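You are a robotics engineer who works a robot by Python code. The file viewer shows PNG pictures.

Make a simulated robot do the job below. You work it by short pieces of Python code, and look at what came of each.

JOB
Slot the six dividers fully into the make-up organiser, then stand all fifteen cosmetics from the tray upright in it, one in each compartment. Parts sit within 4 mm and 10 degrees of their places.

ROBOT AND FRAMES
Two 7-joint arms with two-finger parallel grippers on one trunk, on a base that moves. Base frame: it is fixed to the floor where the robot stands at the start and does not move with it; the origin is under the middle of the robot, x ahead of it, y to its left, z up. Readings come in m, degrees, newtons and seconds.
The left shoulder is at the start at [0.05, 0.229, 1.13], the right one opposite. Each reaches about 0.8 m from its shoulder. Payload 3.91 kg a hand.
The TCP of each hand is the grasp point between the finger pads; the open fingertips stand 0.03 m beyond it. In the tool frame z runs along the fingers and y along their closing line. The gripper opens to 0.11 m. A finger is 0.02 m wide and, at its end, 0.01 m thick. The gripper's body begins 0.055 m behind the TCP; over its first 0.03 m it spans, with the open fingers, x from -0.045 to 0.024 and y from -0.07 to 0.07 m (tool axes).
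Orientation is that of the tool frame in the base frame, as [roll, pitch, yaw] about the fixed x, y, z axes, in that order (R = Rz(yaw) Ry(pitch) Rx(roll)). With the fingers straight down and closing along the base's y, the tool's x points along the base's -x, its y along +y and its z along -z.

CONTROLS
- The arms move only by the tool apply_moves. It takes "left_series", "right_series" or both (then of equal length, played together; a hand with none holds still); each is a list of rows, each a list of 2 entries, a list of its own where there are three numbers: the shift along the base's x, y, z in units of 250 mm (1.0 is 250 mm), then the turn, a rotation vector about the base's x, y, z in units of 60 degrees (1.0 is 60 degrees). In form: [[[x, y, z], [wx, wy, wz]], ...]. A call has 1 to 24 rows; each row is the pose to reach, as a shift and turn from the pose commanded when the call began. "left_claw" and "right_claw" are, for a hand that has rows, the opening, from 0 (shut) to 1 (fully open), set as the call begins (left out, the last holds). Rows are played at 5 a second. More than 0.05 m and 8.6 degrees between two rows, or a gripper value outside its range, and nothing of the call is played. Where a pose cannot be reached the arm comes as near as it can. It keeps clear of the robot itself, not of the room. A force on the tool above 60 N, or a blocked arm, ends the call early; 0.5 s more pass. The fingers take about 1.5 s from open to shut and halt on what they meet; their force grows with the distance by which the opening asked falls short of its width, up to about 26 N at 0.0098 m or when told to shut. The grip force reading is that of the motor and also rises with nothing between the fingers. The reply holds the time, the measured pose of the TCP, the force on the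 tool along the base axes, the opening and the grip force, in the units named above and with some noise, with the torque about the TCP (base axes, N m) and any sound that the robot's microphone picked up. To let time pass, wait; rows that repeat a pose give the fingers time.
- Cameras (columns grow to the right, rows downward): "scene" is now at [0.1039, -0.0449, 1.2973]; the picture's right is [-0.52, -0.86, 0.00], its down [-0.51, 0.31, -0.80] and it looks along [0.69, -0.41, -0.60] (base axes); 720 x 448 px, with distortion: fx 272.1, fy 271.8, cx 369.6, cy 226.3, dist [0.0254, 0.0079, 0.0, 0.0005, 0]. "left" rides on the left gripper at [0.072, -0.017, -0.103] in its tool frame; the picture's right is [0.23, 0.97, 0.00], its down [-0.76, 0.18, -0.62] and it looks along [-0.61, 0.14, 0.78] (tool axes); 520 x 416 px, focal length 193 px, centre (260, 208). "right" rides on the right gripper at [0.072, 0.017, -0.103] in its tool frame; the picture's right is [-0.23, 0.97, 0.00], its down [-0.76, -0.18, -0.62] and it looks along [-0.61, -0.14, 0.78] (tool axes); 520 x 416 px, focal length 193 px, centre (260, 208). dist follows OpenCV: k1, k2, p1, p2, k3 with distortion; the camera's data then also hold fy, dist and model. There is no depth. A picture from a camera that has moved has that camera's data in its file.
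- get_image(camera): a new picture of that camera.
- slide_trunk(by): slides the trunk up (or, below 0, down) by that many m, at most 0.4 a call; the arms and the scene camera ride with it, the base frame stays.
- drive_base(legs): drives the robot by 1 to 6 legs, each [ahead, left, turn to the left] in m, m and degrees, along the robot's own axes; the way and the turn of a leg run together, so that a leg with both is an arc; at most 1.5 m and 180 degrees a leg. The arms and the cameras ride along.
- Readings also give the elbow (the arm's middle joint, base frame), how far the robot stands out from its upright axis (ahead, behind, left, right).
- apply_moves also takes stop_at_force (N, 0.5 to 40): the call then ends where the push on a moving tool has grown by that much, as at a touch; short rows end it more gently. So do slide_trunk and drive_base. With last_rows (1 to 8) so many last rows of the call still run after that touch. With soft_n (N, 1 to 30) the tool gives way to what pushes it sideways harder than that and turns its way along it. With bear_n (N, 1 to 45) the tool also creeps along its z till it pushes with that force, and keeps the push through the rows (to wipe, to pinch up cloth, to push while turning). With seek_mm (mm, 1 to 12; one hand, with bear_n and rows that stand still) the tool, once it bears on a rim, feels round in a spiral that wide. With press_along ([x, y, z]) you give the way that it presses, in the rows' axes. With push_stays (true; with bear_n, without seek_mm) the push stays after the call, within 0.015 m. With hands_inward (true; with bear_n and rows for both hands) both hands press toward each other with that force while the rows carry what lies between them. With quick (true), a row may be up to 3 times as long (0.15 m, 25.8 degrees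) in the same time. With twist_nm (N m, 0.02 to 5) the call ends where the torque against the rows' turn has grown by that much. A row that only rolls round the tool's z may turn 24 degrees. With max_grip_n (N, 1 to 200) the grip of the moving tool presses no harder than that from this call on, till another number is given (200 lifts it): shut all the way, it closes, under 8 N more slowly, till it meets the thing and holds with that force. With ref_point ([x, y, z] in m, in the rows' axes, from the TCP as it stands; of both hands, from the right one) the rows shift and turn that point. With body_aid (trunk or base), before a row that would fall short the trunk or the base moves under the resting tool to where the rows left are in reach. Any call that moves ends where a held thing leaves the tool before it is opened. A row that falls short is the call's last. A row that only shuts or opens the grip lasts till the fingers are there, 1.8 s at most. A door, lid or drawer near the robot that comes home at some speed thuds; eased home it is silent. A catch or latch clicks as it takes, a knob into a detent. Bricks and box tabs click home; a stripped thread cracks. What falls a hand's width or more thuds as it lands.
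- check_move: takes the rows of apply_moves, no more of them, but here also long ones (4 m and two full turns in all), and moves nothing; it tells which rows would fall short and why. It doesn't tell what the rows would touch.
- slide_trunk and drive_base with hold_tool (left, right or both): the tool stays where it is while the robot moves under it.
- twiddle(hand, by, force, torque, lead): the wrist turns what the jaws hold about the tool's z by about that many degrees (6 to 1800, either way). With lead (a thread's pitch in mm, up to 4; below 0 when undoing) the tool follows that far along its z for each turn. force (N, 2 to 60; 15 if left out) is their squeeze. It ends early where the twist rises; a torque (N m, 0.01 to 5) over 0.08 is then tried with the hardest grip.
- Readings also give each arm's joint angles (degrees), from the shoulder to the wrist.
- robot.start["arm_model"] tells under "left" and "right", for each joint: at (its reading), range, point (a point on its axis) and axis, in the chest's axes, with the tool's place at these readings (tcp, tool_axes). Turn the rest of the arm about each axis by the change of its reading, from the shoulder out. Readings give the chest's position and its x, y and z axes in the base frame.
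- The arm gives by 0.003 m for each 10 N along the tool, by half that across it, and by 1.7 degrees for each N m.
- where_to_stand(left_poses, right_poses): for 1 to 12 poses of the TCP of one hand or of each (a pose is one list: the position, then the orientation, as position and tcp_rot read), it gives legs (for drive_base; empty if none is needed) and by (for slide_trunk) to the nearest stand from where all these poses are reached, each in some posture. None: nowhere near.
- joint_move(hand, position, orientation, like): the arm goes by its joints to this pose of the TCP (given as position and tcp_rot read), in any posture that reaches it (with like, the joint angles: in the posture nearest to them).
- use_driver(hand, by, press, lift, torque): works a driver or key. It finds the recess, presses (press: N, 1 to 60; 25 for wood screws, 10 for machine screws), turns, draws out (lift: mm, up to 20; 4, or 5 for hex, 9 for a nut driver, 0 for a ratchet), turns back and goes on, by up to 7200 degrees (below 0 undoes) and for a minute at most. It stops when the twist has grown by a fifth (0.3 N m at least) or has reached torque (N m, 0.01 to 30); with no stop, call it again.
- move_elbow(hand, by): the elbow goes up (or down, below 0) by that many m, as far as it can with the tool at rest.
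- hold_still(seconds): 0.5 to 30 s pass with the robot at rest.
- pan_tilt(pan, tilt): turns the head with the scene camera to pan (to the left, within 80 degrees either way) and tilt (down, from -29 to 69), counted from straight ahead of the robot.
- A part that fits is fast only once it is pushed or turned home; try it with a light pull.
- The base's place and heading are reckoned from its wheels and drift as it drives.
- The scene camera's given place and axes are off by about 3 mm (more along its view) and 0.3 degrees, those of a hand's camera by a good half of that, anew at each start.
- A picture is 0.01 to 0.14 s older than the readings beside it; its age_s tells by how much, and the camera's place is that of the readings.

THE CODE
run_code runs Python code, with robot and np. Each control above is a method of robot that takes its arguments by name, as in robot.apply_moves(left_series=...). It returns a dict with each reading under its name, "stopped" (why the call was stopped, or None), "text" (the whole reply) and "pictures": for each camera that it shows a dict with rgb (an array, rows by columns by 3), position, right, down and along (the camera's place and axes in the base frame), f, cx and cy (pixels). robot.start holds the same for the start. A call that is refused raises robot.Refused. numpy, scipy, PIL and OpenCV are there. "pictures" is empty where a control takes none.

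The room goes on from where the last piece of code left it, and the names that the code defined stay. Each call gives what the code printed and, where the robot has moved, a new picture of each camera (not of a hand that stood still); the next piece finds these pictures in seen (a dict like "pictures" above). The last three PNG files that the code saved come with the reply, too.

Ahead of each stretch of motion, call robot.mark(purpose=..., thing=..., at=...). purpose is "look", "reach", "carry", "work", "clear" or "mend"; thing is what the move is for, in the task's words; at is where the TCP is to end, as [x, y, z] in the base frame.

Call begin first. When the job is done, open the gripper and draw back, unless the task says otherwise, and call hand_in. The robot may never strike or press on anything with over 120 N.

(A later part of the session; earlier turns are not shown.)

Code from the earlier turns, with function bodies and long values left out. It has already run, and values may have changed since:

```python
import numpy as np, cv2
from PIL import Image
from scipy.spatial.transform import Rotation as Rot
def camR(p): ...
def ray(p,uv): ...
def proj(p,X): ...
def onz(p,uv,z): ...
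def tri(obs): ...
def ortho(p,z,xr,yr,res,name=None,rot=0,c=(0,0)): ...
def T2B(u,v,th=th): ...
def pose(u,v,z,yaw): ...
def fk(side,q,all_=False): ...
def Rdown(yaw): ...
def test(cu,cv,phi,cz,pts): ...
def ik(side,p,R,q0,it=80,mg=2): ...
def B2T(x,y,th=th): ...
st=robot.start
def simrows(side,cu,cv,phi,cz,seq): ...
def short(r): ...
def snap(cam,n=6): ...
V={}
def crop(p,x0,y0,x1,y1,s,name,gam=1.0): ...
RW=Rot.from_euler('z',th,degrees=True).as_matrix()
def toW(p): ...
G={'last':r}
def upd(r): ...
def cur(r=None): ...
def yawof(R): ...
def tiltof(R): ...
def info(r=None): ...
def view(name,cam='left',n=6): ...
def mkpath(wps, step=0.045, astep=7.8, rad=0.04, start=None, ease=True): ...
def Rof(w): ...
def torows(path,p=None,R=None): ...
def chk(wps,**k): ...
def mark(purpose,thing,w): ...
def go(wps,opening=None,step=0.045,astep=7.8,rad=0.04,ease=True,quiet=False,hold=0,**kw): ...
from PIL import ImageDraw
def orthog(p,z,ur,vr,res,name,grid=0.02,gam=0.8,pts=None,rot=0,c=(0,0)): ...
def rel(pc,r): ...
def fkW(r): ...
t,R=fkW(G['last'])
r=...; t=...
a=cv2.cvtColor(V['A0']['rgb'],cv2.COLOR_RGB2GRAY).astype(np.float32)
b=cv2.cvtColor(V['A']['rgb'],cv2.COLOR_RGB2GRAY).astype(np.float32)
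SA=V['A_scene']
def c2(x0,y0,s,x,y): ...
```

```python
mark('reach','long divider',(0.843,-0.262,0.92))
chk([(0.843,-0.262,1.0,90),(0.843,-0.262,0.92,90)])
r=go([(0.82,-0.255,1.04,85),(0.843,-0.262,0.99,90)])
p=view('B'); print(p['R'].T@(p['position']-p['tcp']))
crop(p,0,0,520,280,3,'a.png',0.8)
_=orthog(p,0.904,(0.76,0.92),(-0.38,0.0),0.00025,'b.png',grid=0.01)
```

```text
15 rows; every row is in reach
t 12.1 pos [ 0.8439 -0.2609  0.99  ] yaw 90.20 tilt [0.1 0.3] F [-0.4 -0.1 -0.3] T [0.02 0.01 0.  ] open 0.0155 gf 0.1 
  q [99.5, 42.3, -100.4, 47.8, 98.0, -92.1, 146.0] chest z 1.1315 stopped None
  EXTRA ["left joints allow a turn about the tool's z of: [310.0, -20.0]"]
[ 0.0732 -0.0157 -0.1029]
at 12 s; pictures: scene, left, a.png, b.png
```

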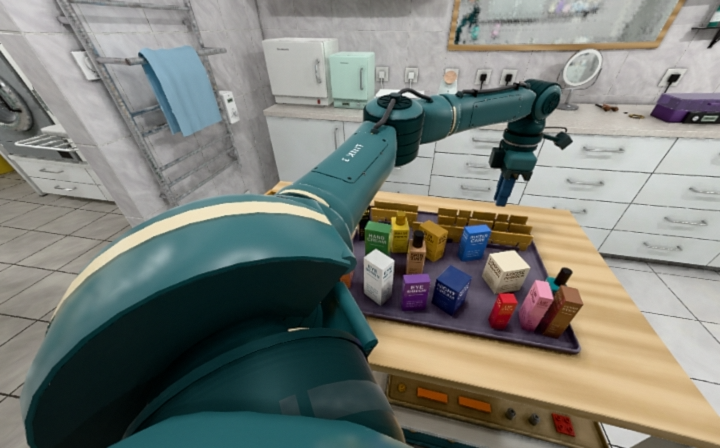

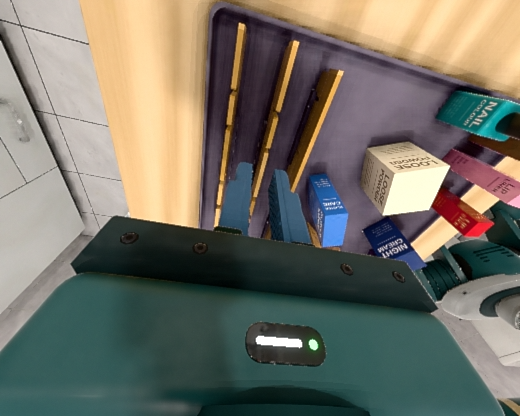

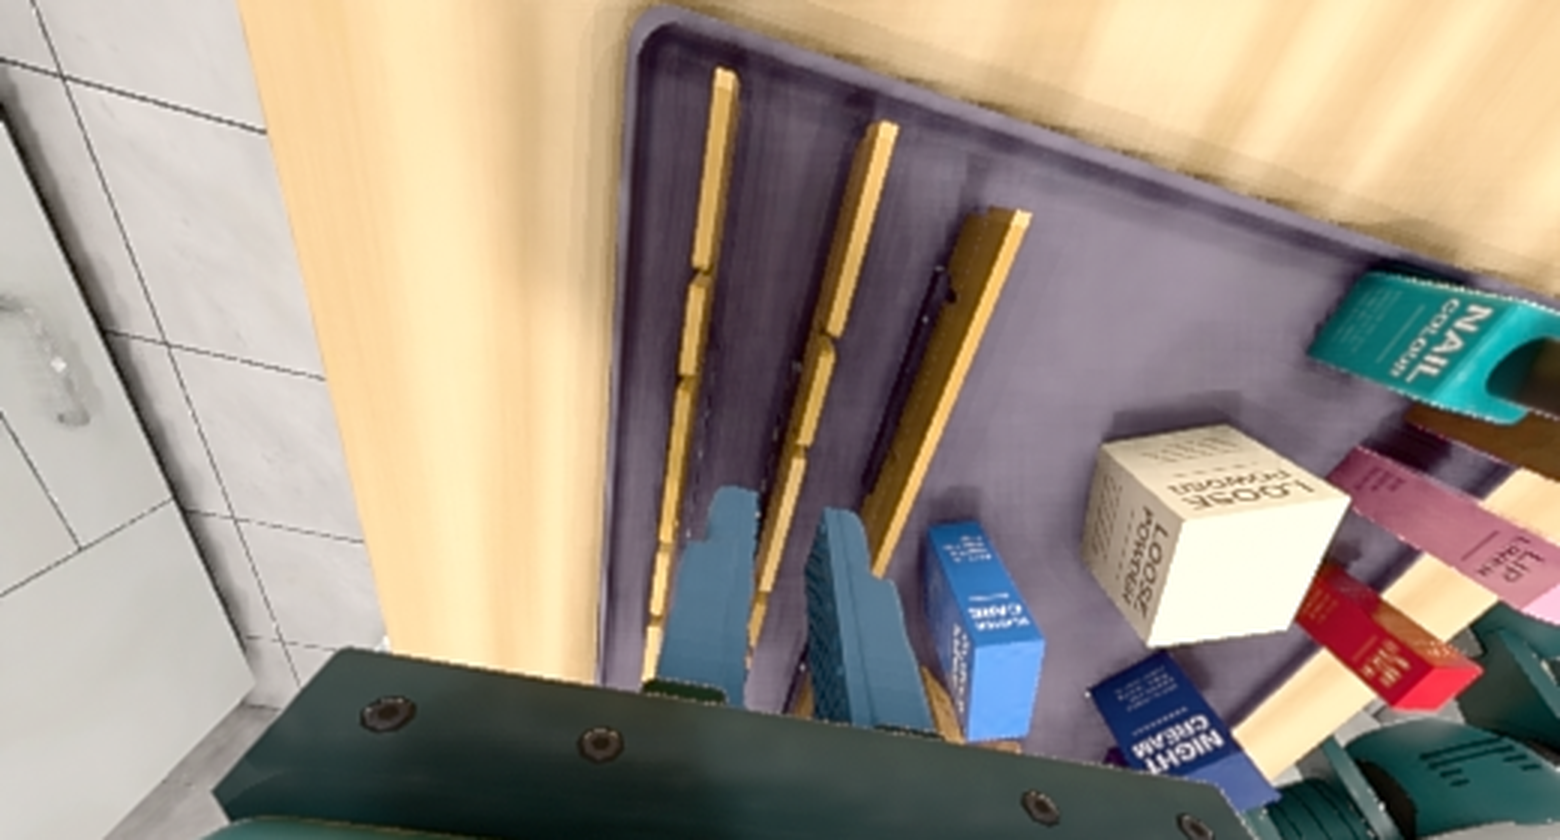

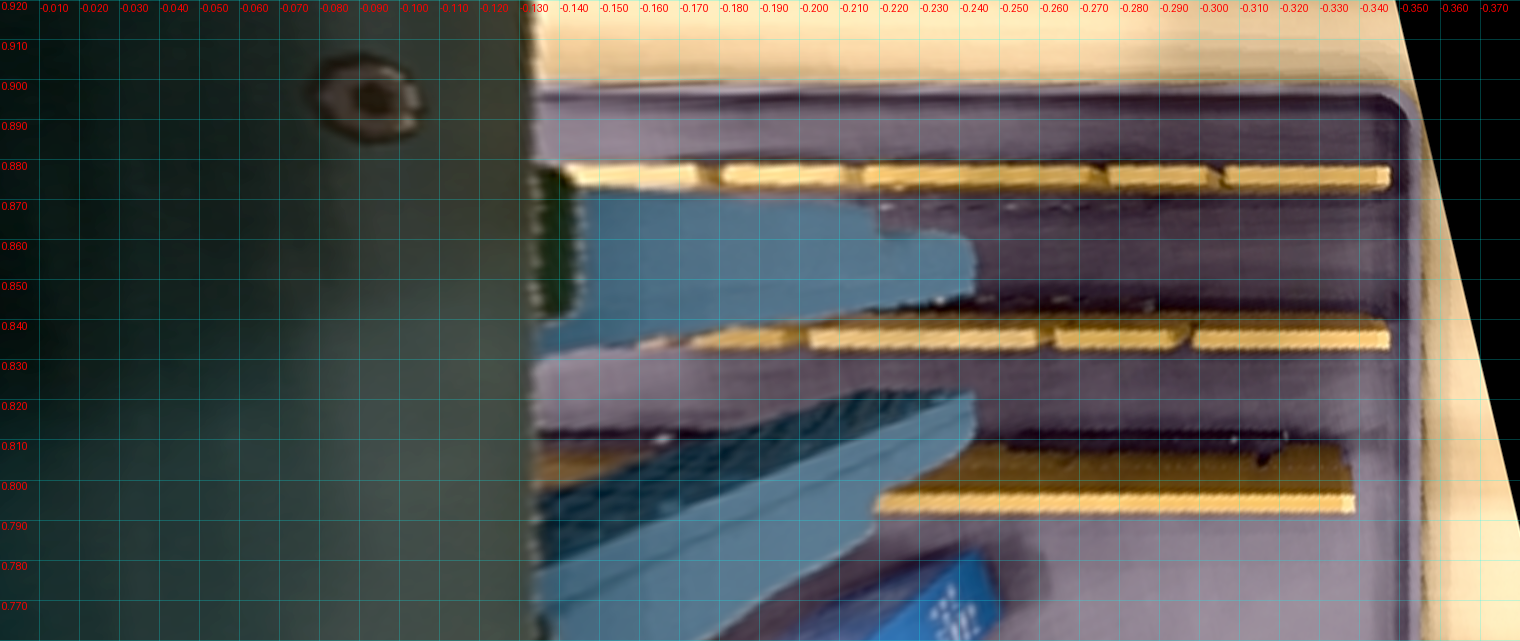

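```python
view('B_scene','scene',3)
def zoom(p,x0,y0,x1,y1,s,name=None,gam=0.8,segs=None,pts=None,tick=10):
    a=p['rgb'][y0:y1,x0:x1]; a=(255*(a/255.)**gam).astype(np.uint8)
    I=Image.fromarray(a).resize(((x1-x0)*s,(y1-y0)*s),Image.BICUBIC); D=ImageDraw.Draw(I,'RGBA')
    f=lambda q:((q[0]-x0+0.5)*s,(q[1]-y0+0.5)*s)
    if tick:
        for x in range(-(-x0//tick)*tick,x1,tick): D.line([f((x,y0-0.5)),(f((x,0))[0],8)],fill=(255,0,0,255)); D.text((f((x,0))[0]+2,8),str(x),fill=(255,0,0,255))
        for y in range(-(-y0//tick)*tick,y1,tick): D.line([(0,f((0,y))[1]),(8,f((0,y))[1])],fill=(255,0,0,255)); D.text((9,f((0,y))[1]-5),str(y),fill=(255,0,0,255))
    for sg in (segs or []):
        q=proj(p,np.linspace(sg[0],sg[1],6)); D.line([f(x) for x in q],fill=sg[2] if len(sg)>2 else (0,255,255,255),width=1)
    if pts is not None:
        for q in pts: x,y=f(q); D.ellipse([x-1.5,y-1.5,x+1.5,y+1.5],fill=(255,0,255,255))
    if name: I.save(name)
    return I
zoom(V['A'],160,170,230,235,14,'a.png')
zoom(V['B'],220,10,360,160,8,'b.png')
```

```text
at 12 s; pictures: a.png, b.png
```

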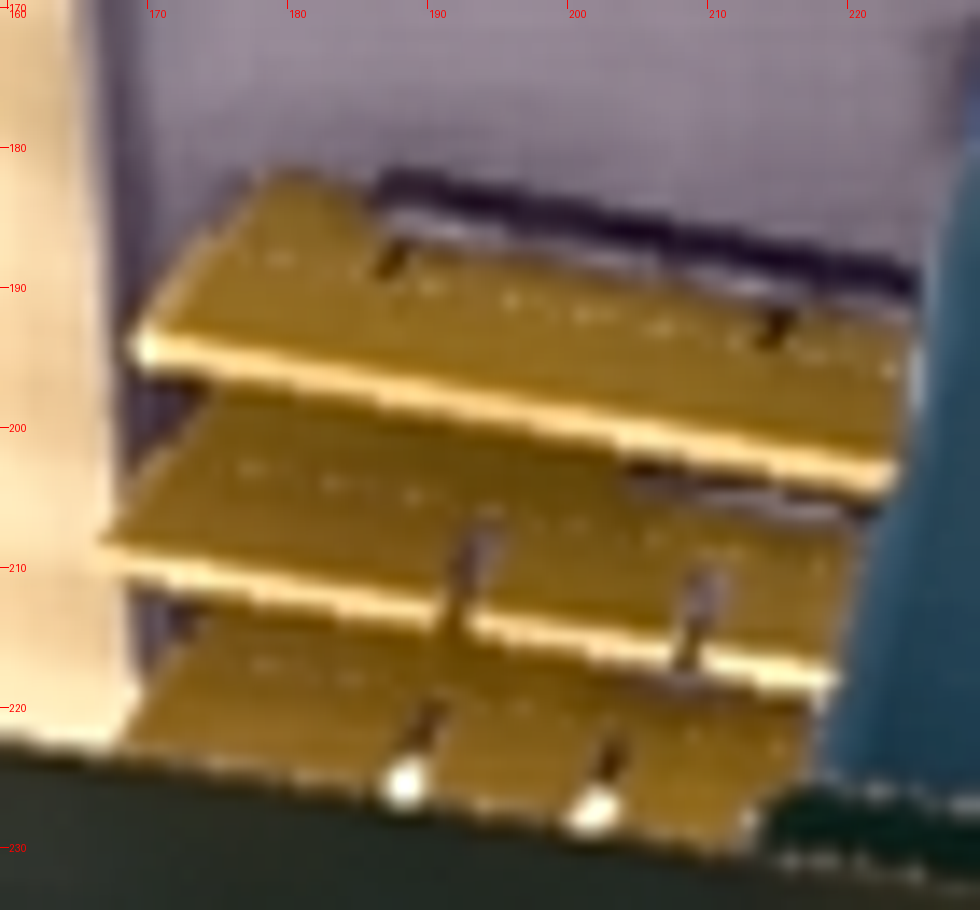

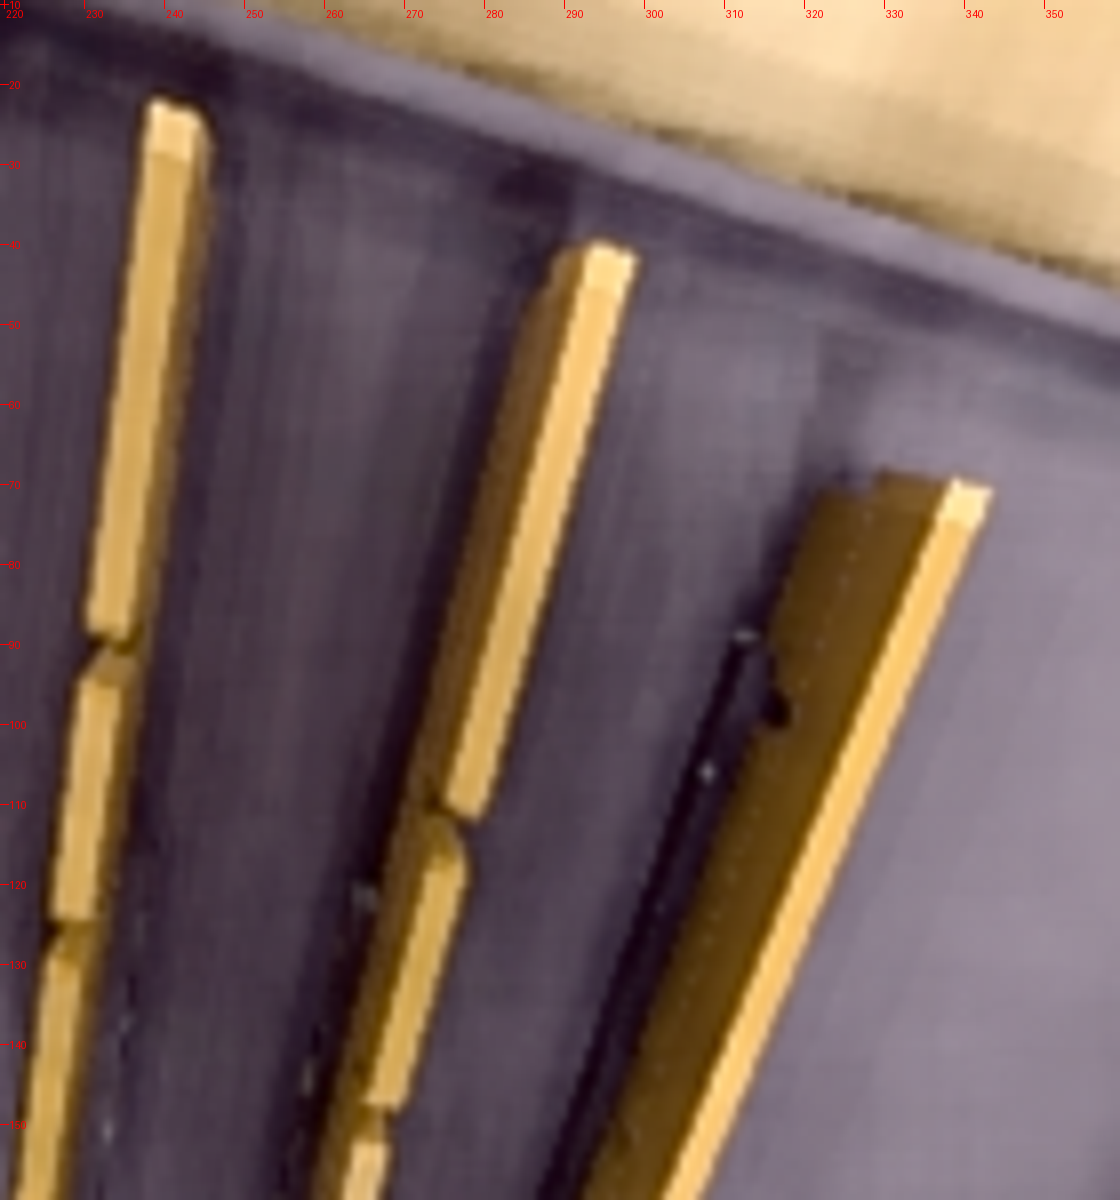

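```python
CAMT=np.array([0.072,-0.017,-0.103])
def fix(p,usetcp=False):
    q=dict(p); q['cx']=p['cx']-0.5; q['cy']=p['cy']-0.5
    if usetcp: q['position']=p['tcp']+p['R']@CAMT
    return q
for ut in (False,True):
    A_,B_=fix(V['A'],ut),fix(V['B'],ut)
    for a,b in [((169.1,194.2),(341,69.6)),((191.8,213.8),(276.5,114.3)),((208.5,216.5),(266.7,150.2))]:
        print(ut,tri([(A_,a),(B_,b)]))
B_=fix(V['B'])
# finger tips in B, to check the camera against the jaws
for y in (-0.00775,0.00775):
    for x in (0.01,-0.01):
        print(x,y,proj(B_,B_['tcp']+B_['R']@[x,y,0.03]),proj(fix(V['B'],True),B_['tcp']+B_['R']@[x,y,0.03]))
zoom(V['B'],205,150,325,250,10,'a.png',0.6)
```

```text
False (array([ 0.7972, -0.338 ,  0.9129]), [array([-0.3, -0.1]), array([-0.6,  0.8])])
False (array([ 0.8363, -0.2961,  0.913 ]), [array([-0.5, -0.3]), array([-0.8,  1.1])])
False (array([ 0.8364, -0.2628,  0.9121]), [array([-0.5, -0.4]), array([-0.8,  1. ])])
True (array([ 0.7978, -0.3378,  0.912 ]), [array([0.3, 0.1]), array([ 0.5, -0.6])])
True (array([ 0.8371, -0.2958,  0.9124]), [array([-0., -0.]), array([-0.1,  0.1])])
True (array([ 0.8372, -0.2623,  0.9117]), [array([-0.1, -0.1]), array([-0.2,  0.2])])
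0.01 -0.00775 [[250.7804 162.3305]] [[252.8215 161.2044]]
-0.01 -0.00775 [[245.8562 184.778 ]] [[247.7224 183.8076]]
0.01 0.00775 [[270.9651 166.6371]] [[273.0403 165.5417]]
-0.01 0.00775 [[264.5519 188.4422]] [[266.4476 187.496 ]]
at 12 s; pictures: a.png
```

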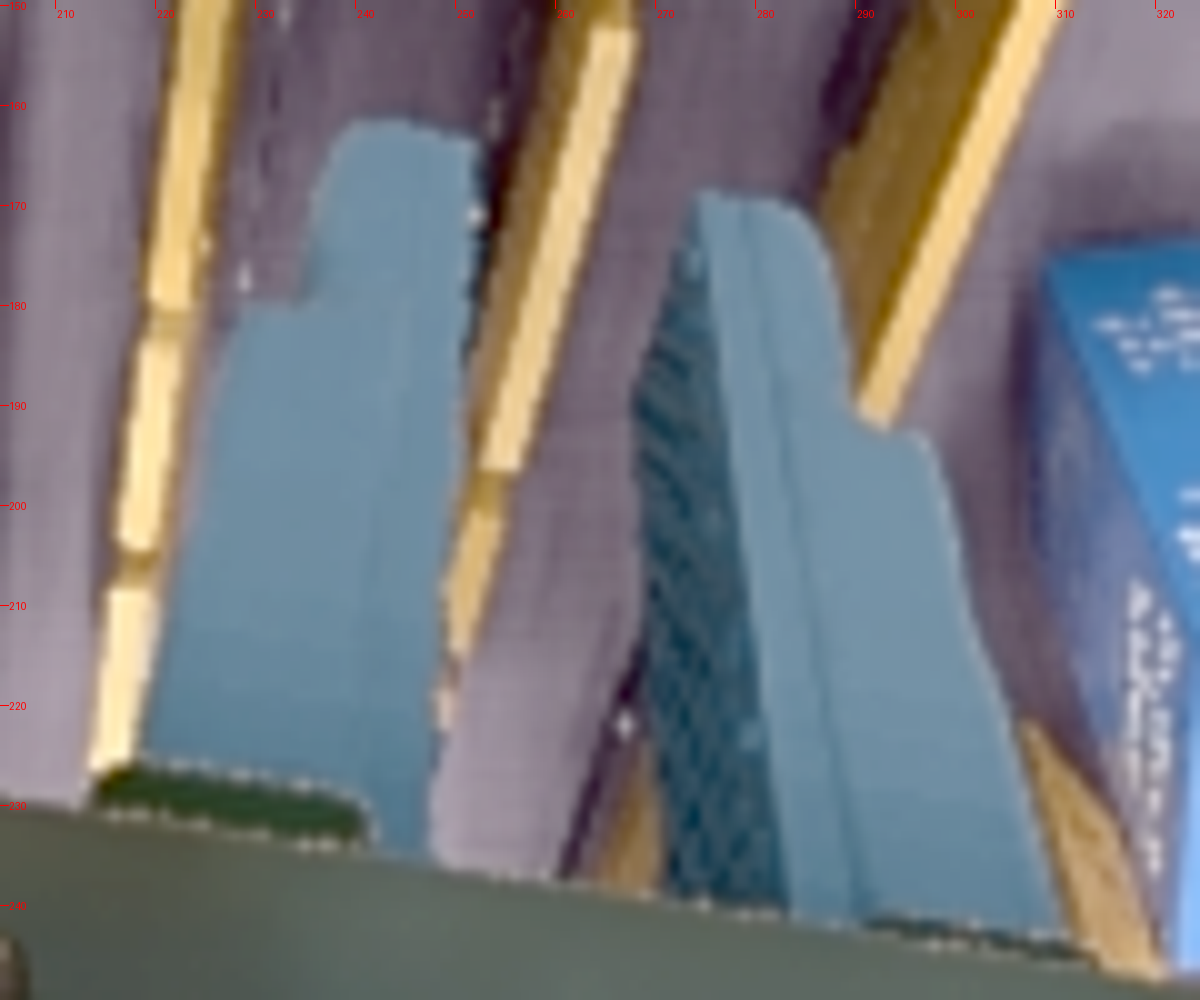

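```python
CAMR=Rot.from_matrix([camR(V[k])@V[k]['R'] for k in ('d_left','A0','A','B')]+[rel(st['pictures']['left'],st)[1]]).mean().as_matrix()
print(CAMR)
CAL={'t':np.array([0.072,-0.0177,-0.103]),'R':CAMR.copy()}
def cam(name,d6=None):
    p=dict(V[name])
    if p.get('cam')=='left':
        p['cx']-=0.5; p['cy']-=0.5
        tcp,R=p['tcp'],p['R']
        if d6 is not None: tcp=tcp+d6[:3]; R=Rot.from_rotvec(d6[3:]).as_matrix()@R
        p['position']=tcp+R@CAL['t']; M=CAL['R']@R.T; p['right'],p['down'],p['along']=M
    return p
from scipy.ndimage import map_coordinates, gaussian_filter, gaussian_filter1d
def samp(p,X):
    uv=proj(p,X); im=p['rgb'].astype(np.float32)
    return np.stack([map_coordinates(im[...,c],[uv[:,1],uv[:,0]],order=3,mode='nearest') for c in range(3)],1)
def ridge(p,z,u0,vs,w=0.006):
    out=[]
    us=np.arange(u0-w,u0+w,0.0001)
    for v in vs:
        pr=np.mean([samp(p,np.c_[us,np.full(len(us),v+dv),np.full(len(us),z)]).mean(1) for dv in (-0.002,0,0.002)],0)
        g=gaussian_filter1d(pr,2,order=1); a,b=us[g.argmax()],us[g.argmin()]; out.append((v,(a+b)/2,b-a))
    return np.array(out)
B_=cam('B')
print(ridge(B_,0.912,0.837,[-0.338,-0.32,-0.305,-0.28,-0.25,-0.23,-0.21]))
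print(ridge(B_,0.912,0.877,[-0.338,-0.32,-0.29,-0.25,-0.2]))
print(ridge(B_,0.912,0.798,[-0.33,-0.3,-0.27,-0.25]))
```

```text
[[ 0.227   0.9739 -0.0005]
 [-0.7609  0.1771 -0.6243]
 [-0.6079  0.1421  0.7812]]
[[-0.338   0.8375  0.0041]
 [-0.32    0.8376  0.0042]
 [-0.305   0.8376  0.0042]
 [-0.28    0.8375  0.0043]
 [-0.25    0.8374  0.0043]
 [-0.23    0.8375  0.0042]
 [-0.21    0.8375  0.0044]]
[[-0.338   0.8771  0.004 ]
 [-0.32    0.877   0.0041]
 [-0.29    0.877   0.0042]
 [-0.25    0.8769  0.0041]
 [-0.2     0.8768  0.0046]]
[[-0.33    0.7983  0.0041]
 [-0.3     0.7983  0.004 ]
 [-0.27    0.7983  0.0042]
 [-0.25    0.7981  0.0042]]
at 12 s; pictures: none, as the robot has not moved
```

```python
mark('reach','long divider',(0.8375,-0.256,0.918))
r=go([(0.8375,-0.256,0.955,90),(0.8375,-0.256,0.918,90)],step=0.03,hold=1)
view('C'); C_=cam('C')
for z in (0.909,0.912): print(ridge(C_,z,0.8375,[-0.338,-0.32,-0.305,-0.28,-0.27]), ridge(C_,z,0.877,[-0.33,-0.29]),ridge(C_,z,0.798,[-0.32,-0.29]))
zoom(C_,100,0,440,260,4,'a.png',0.7)
```

```text
t 13.5 pos [ 0.8367 -0.2558  0.9191] yaw 90.20 tilt [0.1 0.3] F [-0.8 -0.1  0.7] T [0.   0.   0.01] open 0.0155 gf 0.0 
  q [91.6, 44.8, -100.3, 52.6, 96.7, -83.7, 148.4] chest z 1.1359 stopped None
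  EXTRA ["left joints allow a turn about the tool's z of: [320.0, -20.0]"]
[[-0.338   0.8362  0.0041]
 [-0.32    0.8362  0.0042]
 [-0.305   0.8361  0.0042]
 [-0.28    0.8362  0.0042]
 [-0.27    0.8361  0.0042]] [[-0.33    0.8767  0.0041]
 [-0.29    0.8767  0.0042]] [[-0.32    0.7957  0.0041]
 [-0.29    0.7957  0.0042]]
[[-0.338   0.8367  0.0041]
 [-0.32    0.8366  0.0041]
 [-0.305   0.8367  0.0042]
 [-0.28    0.8366  0.0043]
 [-0.27    0.8366  0.0041]] [[-0.33    0.8761  0.004 ]
 [-0.29    0.8761  0.0041]] [[-0.32    0.7973  0.004 ]
 [-0.29    0.7973  0.0041]]
at 13 s; pictures: scene, left, a.png
```

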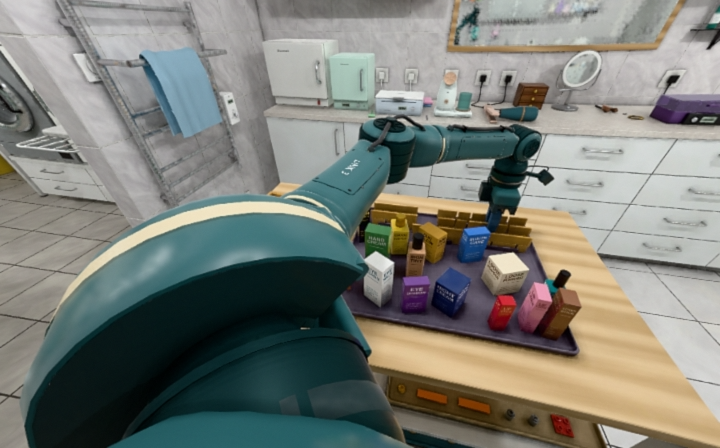

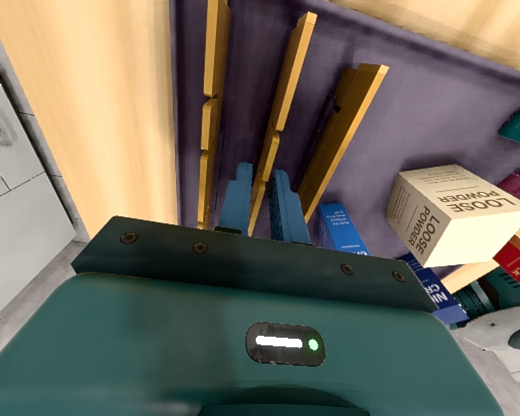

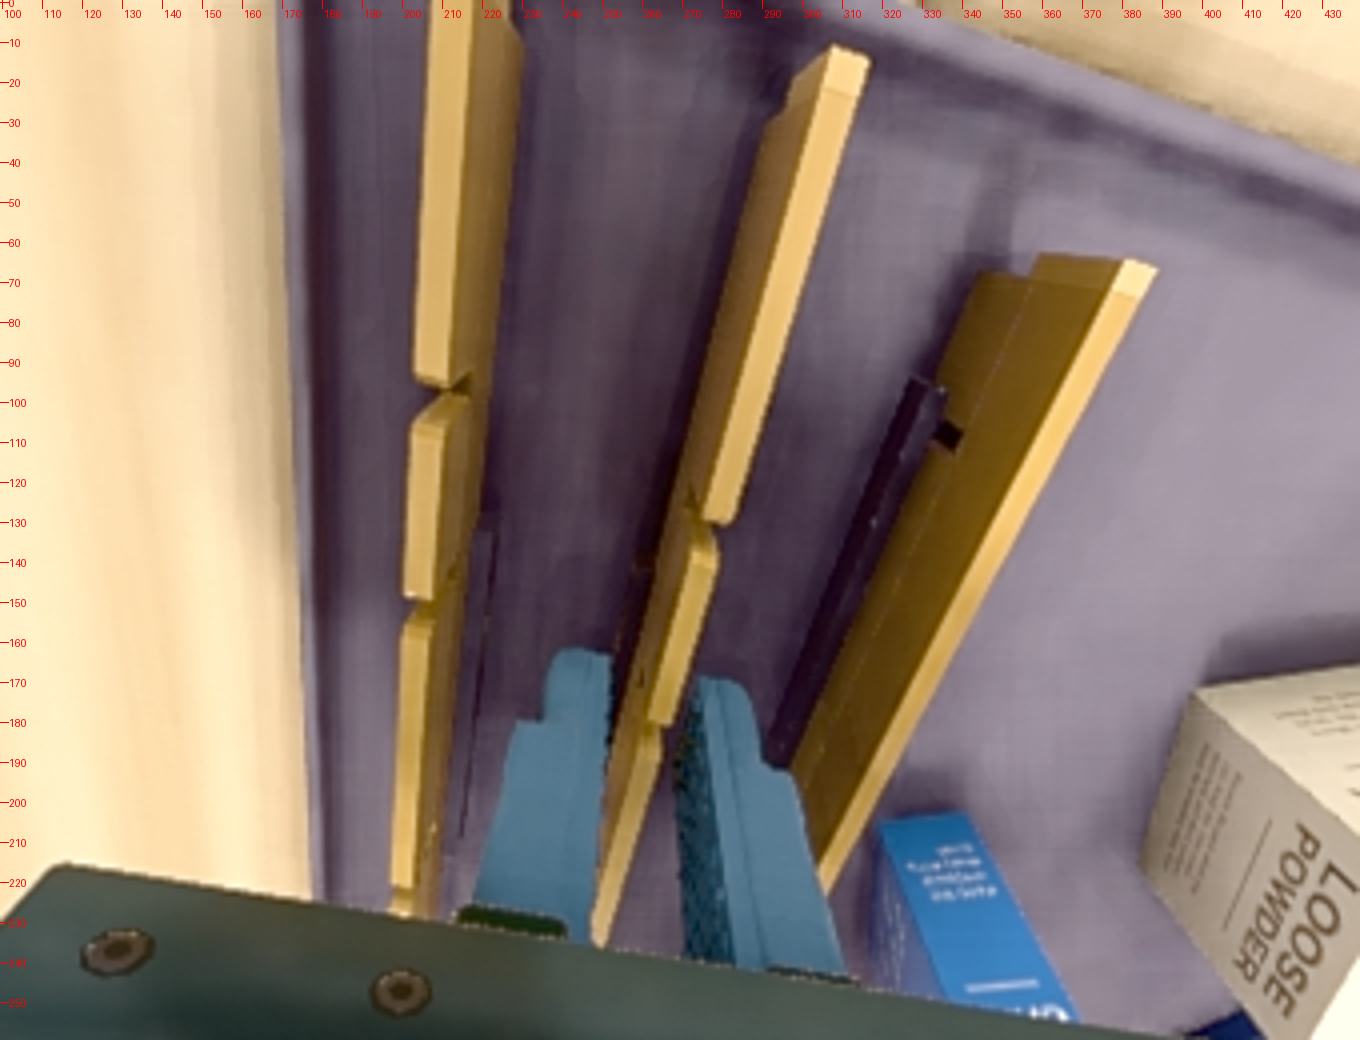

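```python
def claw(opening,**kw):
    r=upd(robot.apply_moves(left_series=[[[0,0,0],[0,0,0]]],left_claw=float(np.clip(opening/0.11,0,1)),**kw)); info(); return r
claw(0.0)
view('C2',n=4)
mark('carry','long divider',(0.80,0.22,0.918))
r=go([(0.8367,-0.2558,0.945,90)],step=0.02,stop_at_force=8)
view('C3',n=4)
zoom(cam('C2'),100,0,440,260,3,'a.png',0.7);zoom(cam('C3'),100,0,440,260,3,'b.png',0.7)
```

```text
t 14.2 pos [ 0.8365 -0.256   0.9192] yaw 90.20 tilt [0.2 0. ] F [-0.7  0.1 -0.2] T [0.06 0.02 0.01] open 0.0033 gf 26.0 
  q [91.7, 44.9, -100.3, 53.0, 96.4, -83.6, 148.6] chest z 1.1359 stopped None
  EXTRA ["left joints allow a turn about the tool's z of: [320.0, -20.0]"]
t 15.7 pos [ 0.8381 -0.2566  0.9447] yaw 89.60 tilt [ 0.2 -0. ] F [-0.1  0.1 -0.1] T [-0.    0.01 -0.02] open 0.0032 gf 26.0 
  q [94.1, 45.2, -99.3, 53.3, 96.1, -86.7, 148.3] chest z 1.1359 stopped None
  EXTRA ["left joints allow a turn about the tool's z of: [320.0, -20.0]"]
at 16 s; pictures: scene, left, a.png, b.png
```

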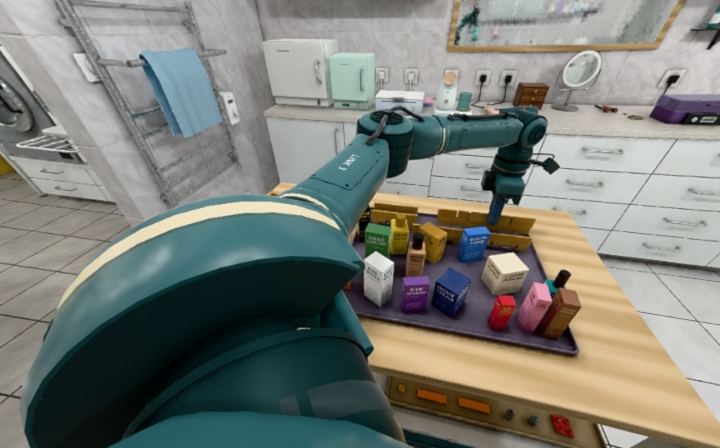

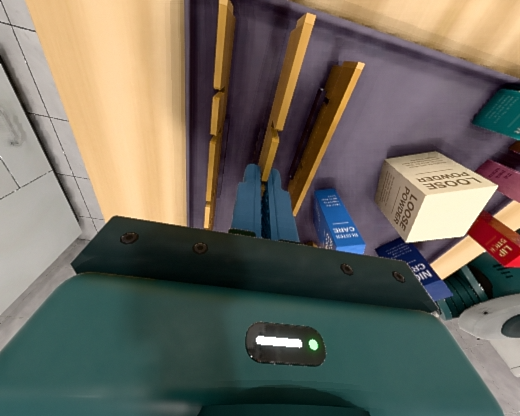

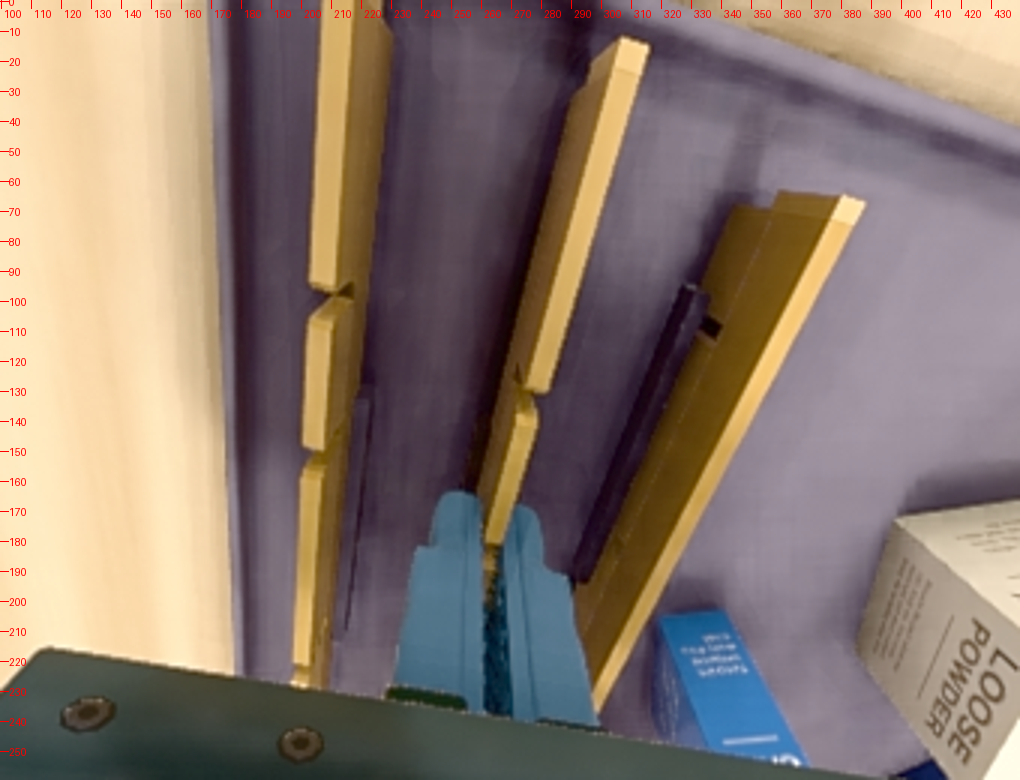

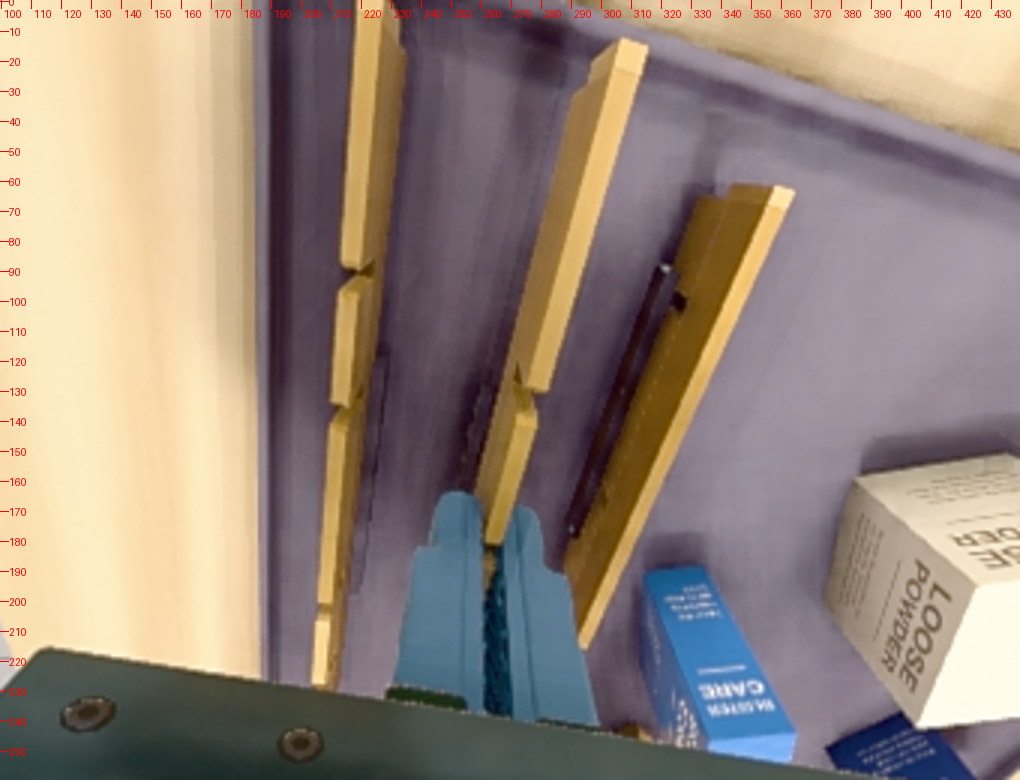

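```python
for k in ('B','C','C2','C3'):
    for nm,p in (('tcp',cam(k)),('given',fix(V[k]))):
        a=ridge(p,0.912,0.877,np.linspace(-0.335,-0.31,3).tolist()+[-0.29,-0.26,-0.25,-0.24]); b=ridge(p,0.912,0.798,np.linspace(-0.33,-0.26,6))
        fa=np.polyfit(a[:,0]+0.29,a[:,1],1); fb=np.polyfit(b[:,0]+0.29,b[:,1],1)
        vs=np.arange(-0.345,-0.33,0.0001); pr=samp(p,np.c_[np.full(len(vs),fb[1]),vs,np.full(len(vs),0.912)]).mean(1); ve=vs[gaussian_filter1d(pr,2,order=1).argmax()]
        print(k,nm,'u3 %.4f u1 %.4f pitch %.4f ang %.2f %.2f  vend %.4f'%(fa[1],fb[1],fa[1]-fb[1],np.degrees(fa[0]),np.degrees(fb[0]),ve), p['position'])
```

```text
B tcp u3 0.8770 u1 0.7982 pitch 0.0787 ang -0.07 -0.17  vend -0.3371 [ 0.8624 -0.333   1.0928]
B given u3 0.8752 u1 0.7965 pitch 0.0787 ang -0.02 -0.06  vend -0.3381 [ 0.8604 -0.3342  1.0927]
C tcp u3 0.8761 u1 0.7973 pitch 0.0788 ang -0.07 -0.13  vend -0.3367 [ 0.8552 -0.3279  1.0219]
C given u3 0.8756 u1 0.7965 pitch 0.0791 ang -0.15 -0.16  vend -0.3376 [ 0.8544 -0.3286  1.0224]
C2 tcp u3 0.8761 u1 0.7974 pitch 0.0787 ang -0.12 -0.28  vend -0.3366 [ 0.8545 -0.3283  1.0219]
C2 given u3 0.8758 u1 0.7985 pitch 0.0773 ang -0.10 -0.17  vend -0.3379 [ 0.8546 -0.3295  1.0201]
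C3 tcp u3 0.8770 u1 0.7988 pitch 0.0783 ang 0.16 0.15  vend -0.3372 [ 0.8553 -0.3291  1.0474]
C3 given u3 0.8754 u1 0.7968 pitch 0.0786 ang 0.01 0.04  vend -0.3377 [ 0.8538 -0.3289  1.0482]
at 16 s; pictures: none, as the robot has not moved
```

```python
wps=[(0.838,-0.256,1.03,90),(0.85,0.19,1.06,83)]
if chk(wps):
    r=go(wps,rad=0.05,hold=1)
    view('D'); D_=cam('D')
    zoom(D_,230,20,500,290,5,'a.png',1.0)
    orthog(D_,0.912,(0.68,0.88),(0.09,0.39),0.0002,'b.png',grid=0.01,gam=1.0)
```

```text
14 rows; every row is in reach
t 18.7 pos [0.8483 0.1905 1.058 ] yaw 83.50 tilt [-0.18  0.22] F [-0.   0.3  0.8] T [0.02 0.02 0.01] open 0.0032 gf 26.5 
  q [112.8, 98.3, -83.7, 67.9, 75.4, -115.3, 100.5] chest z 1.1334 stopped None
  EXTRA ["left joints allow a turn about the tool's z of: [270.0, -70.0]"]
at 19 s; pictures: scene, left, a.png, b.png
```

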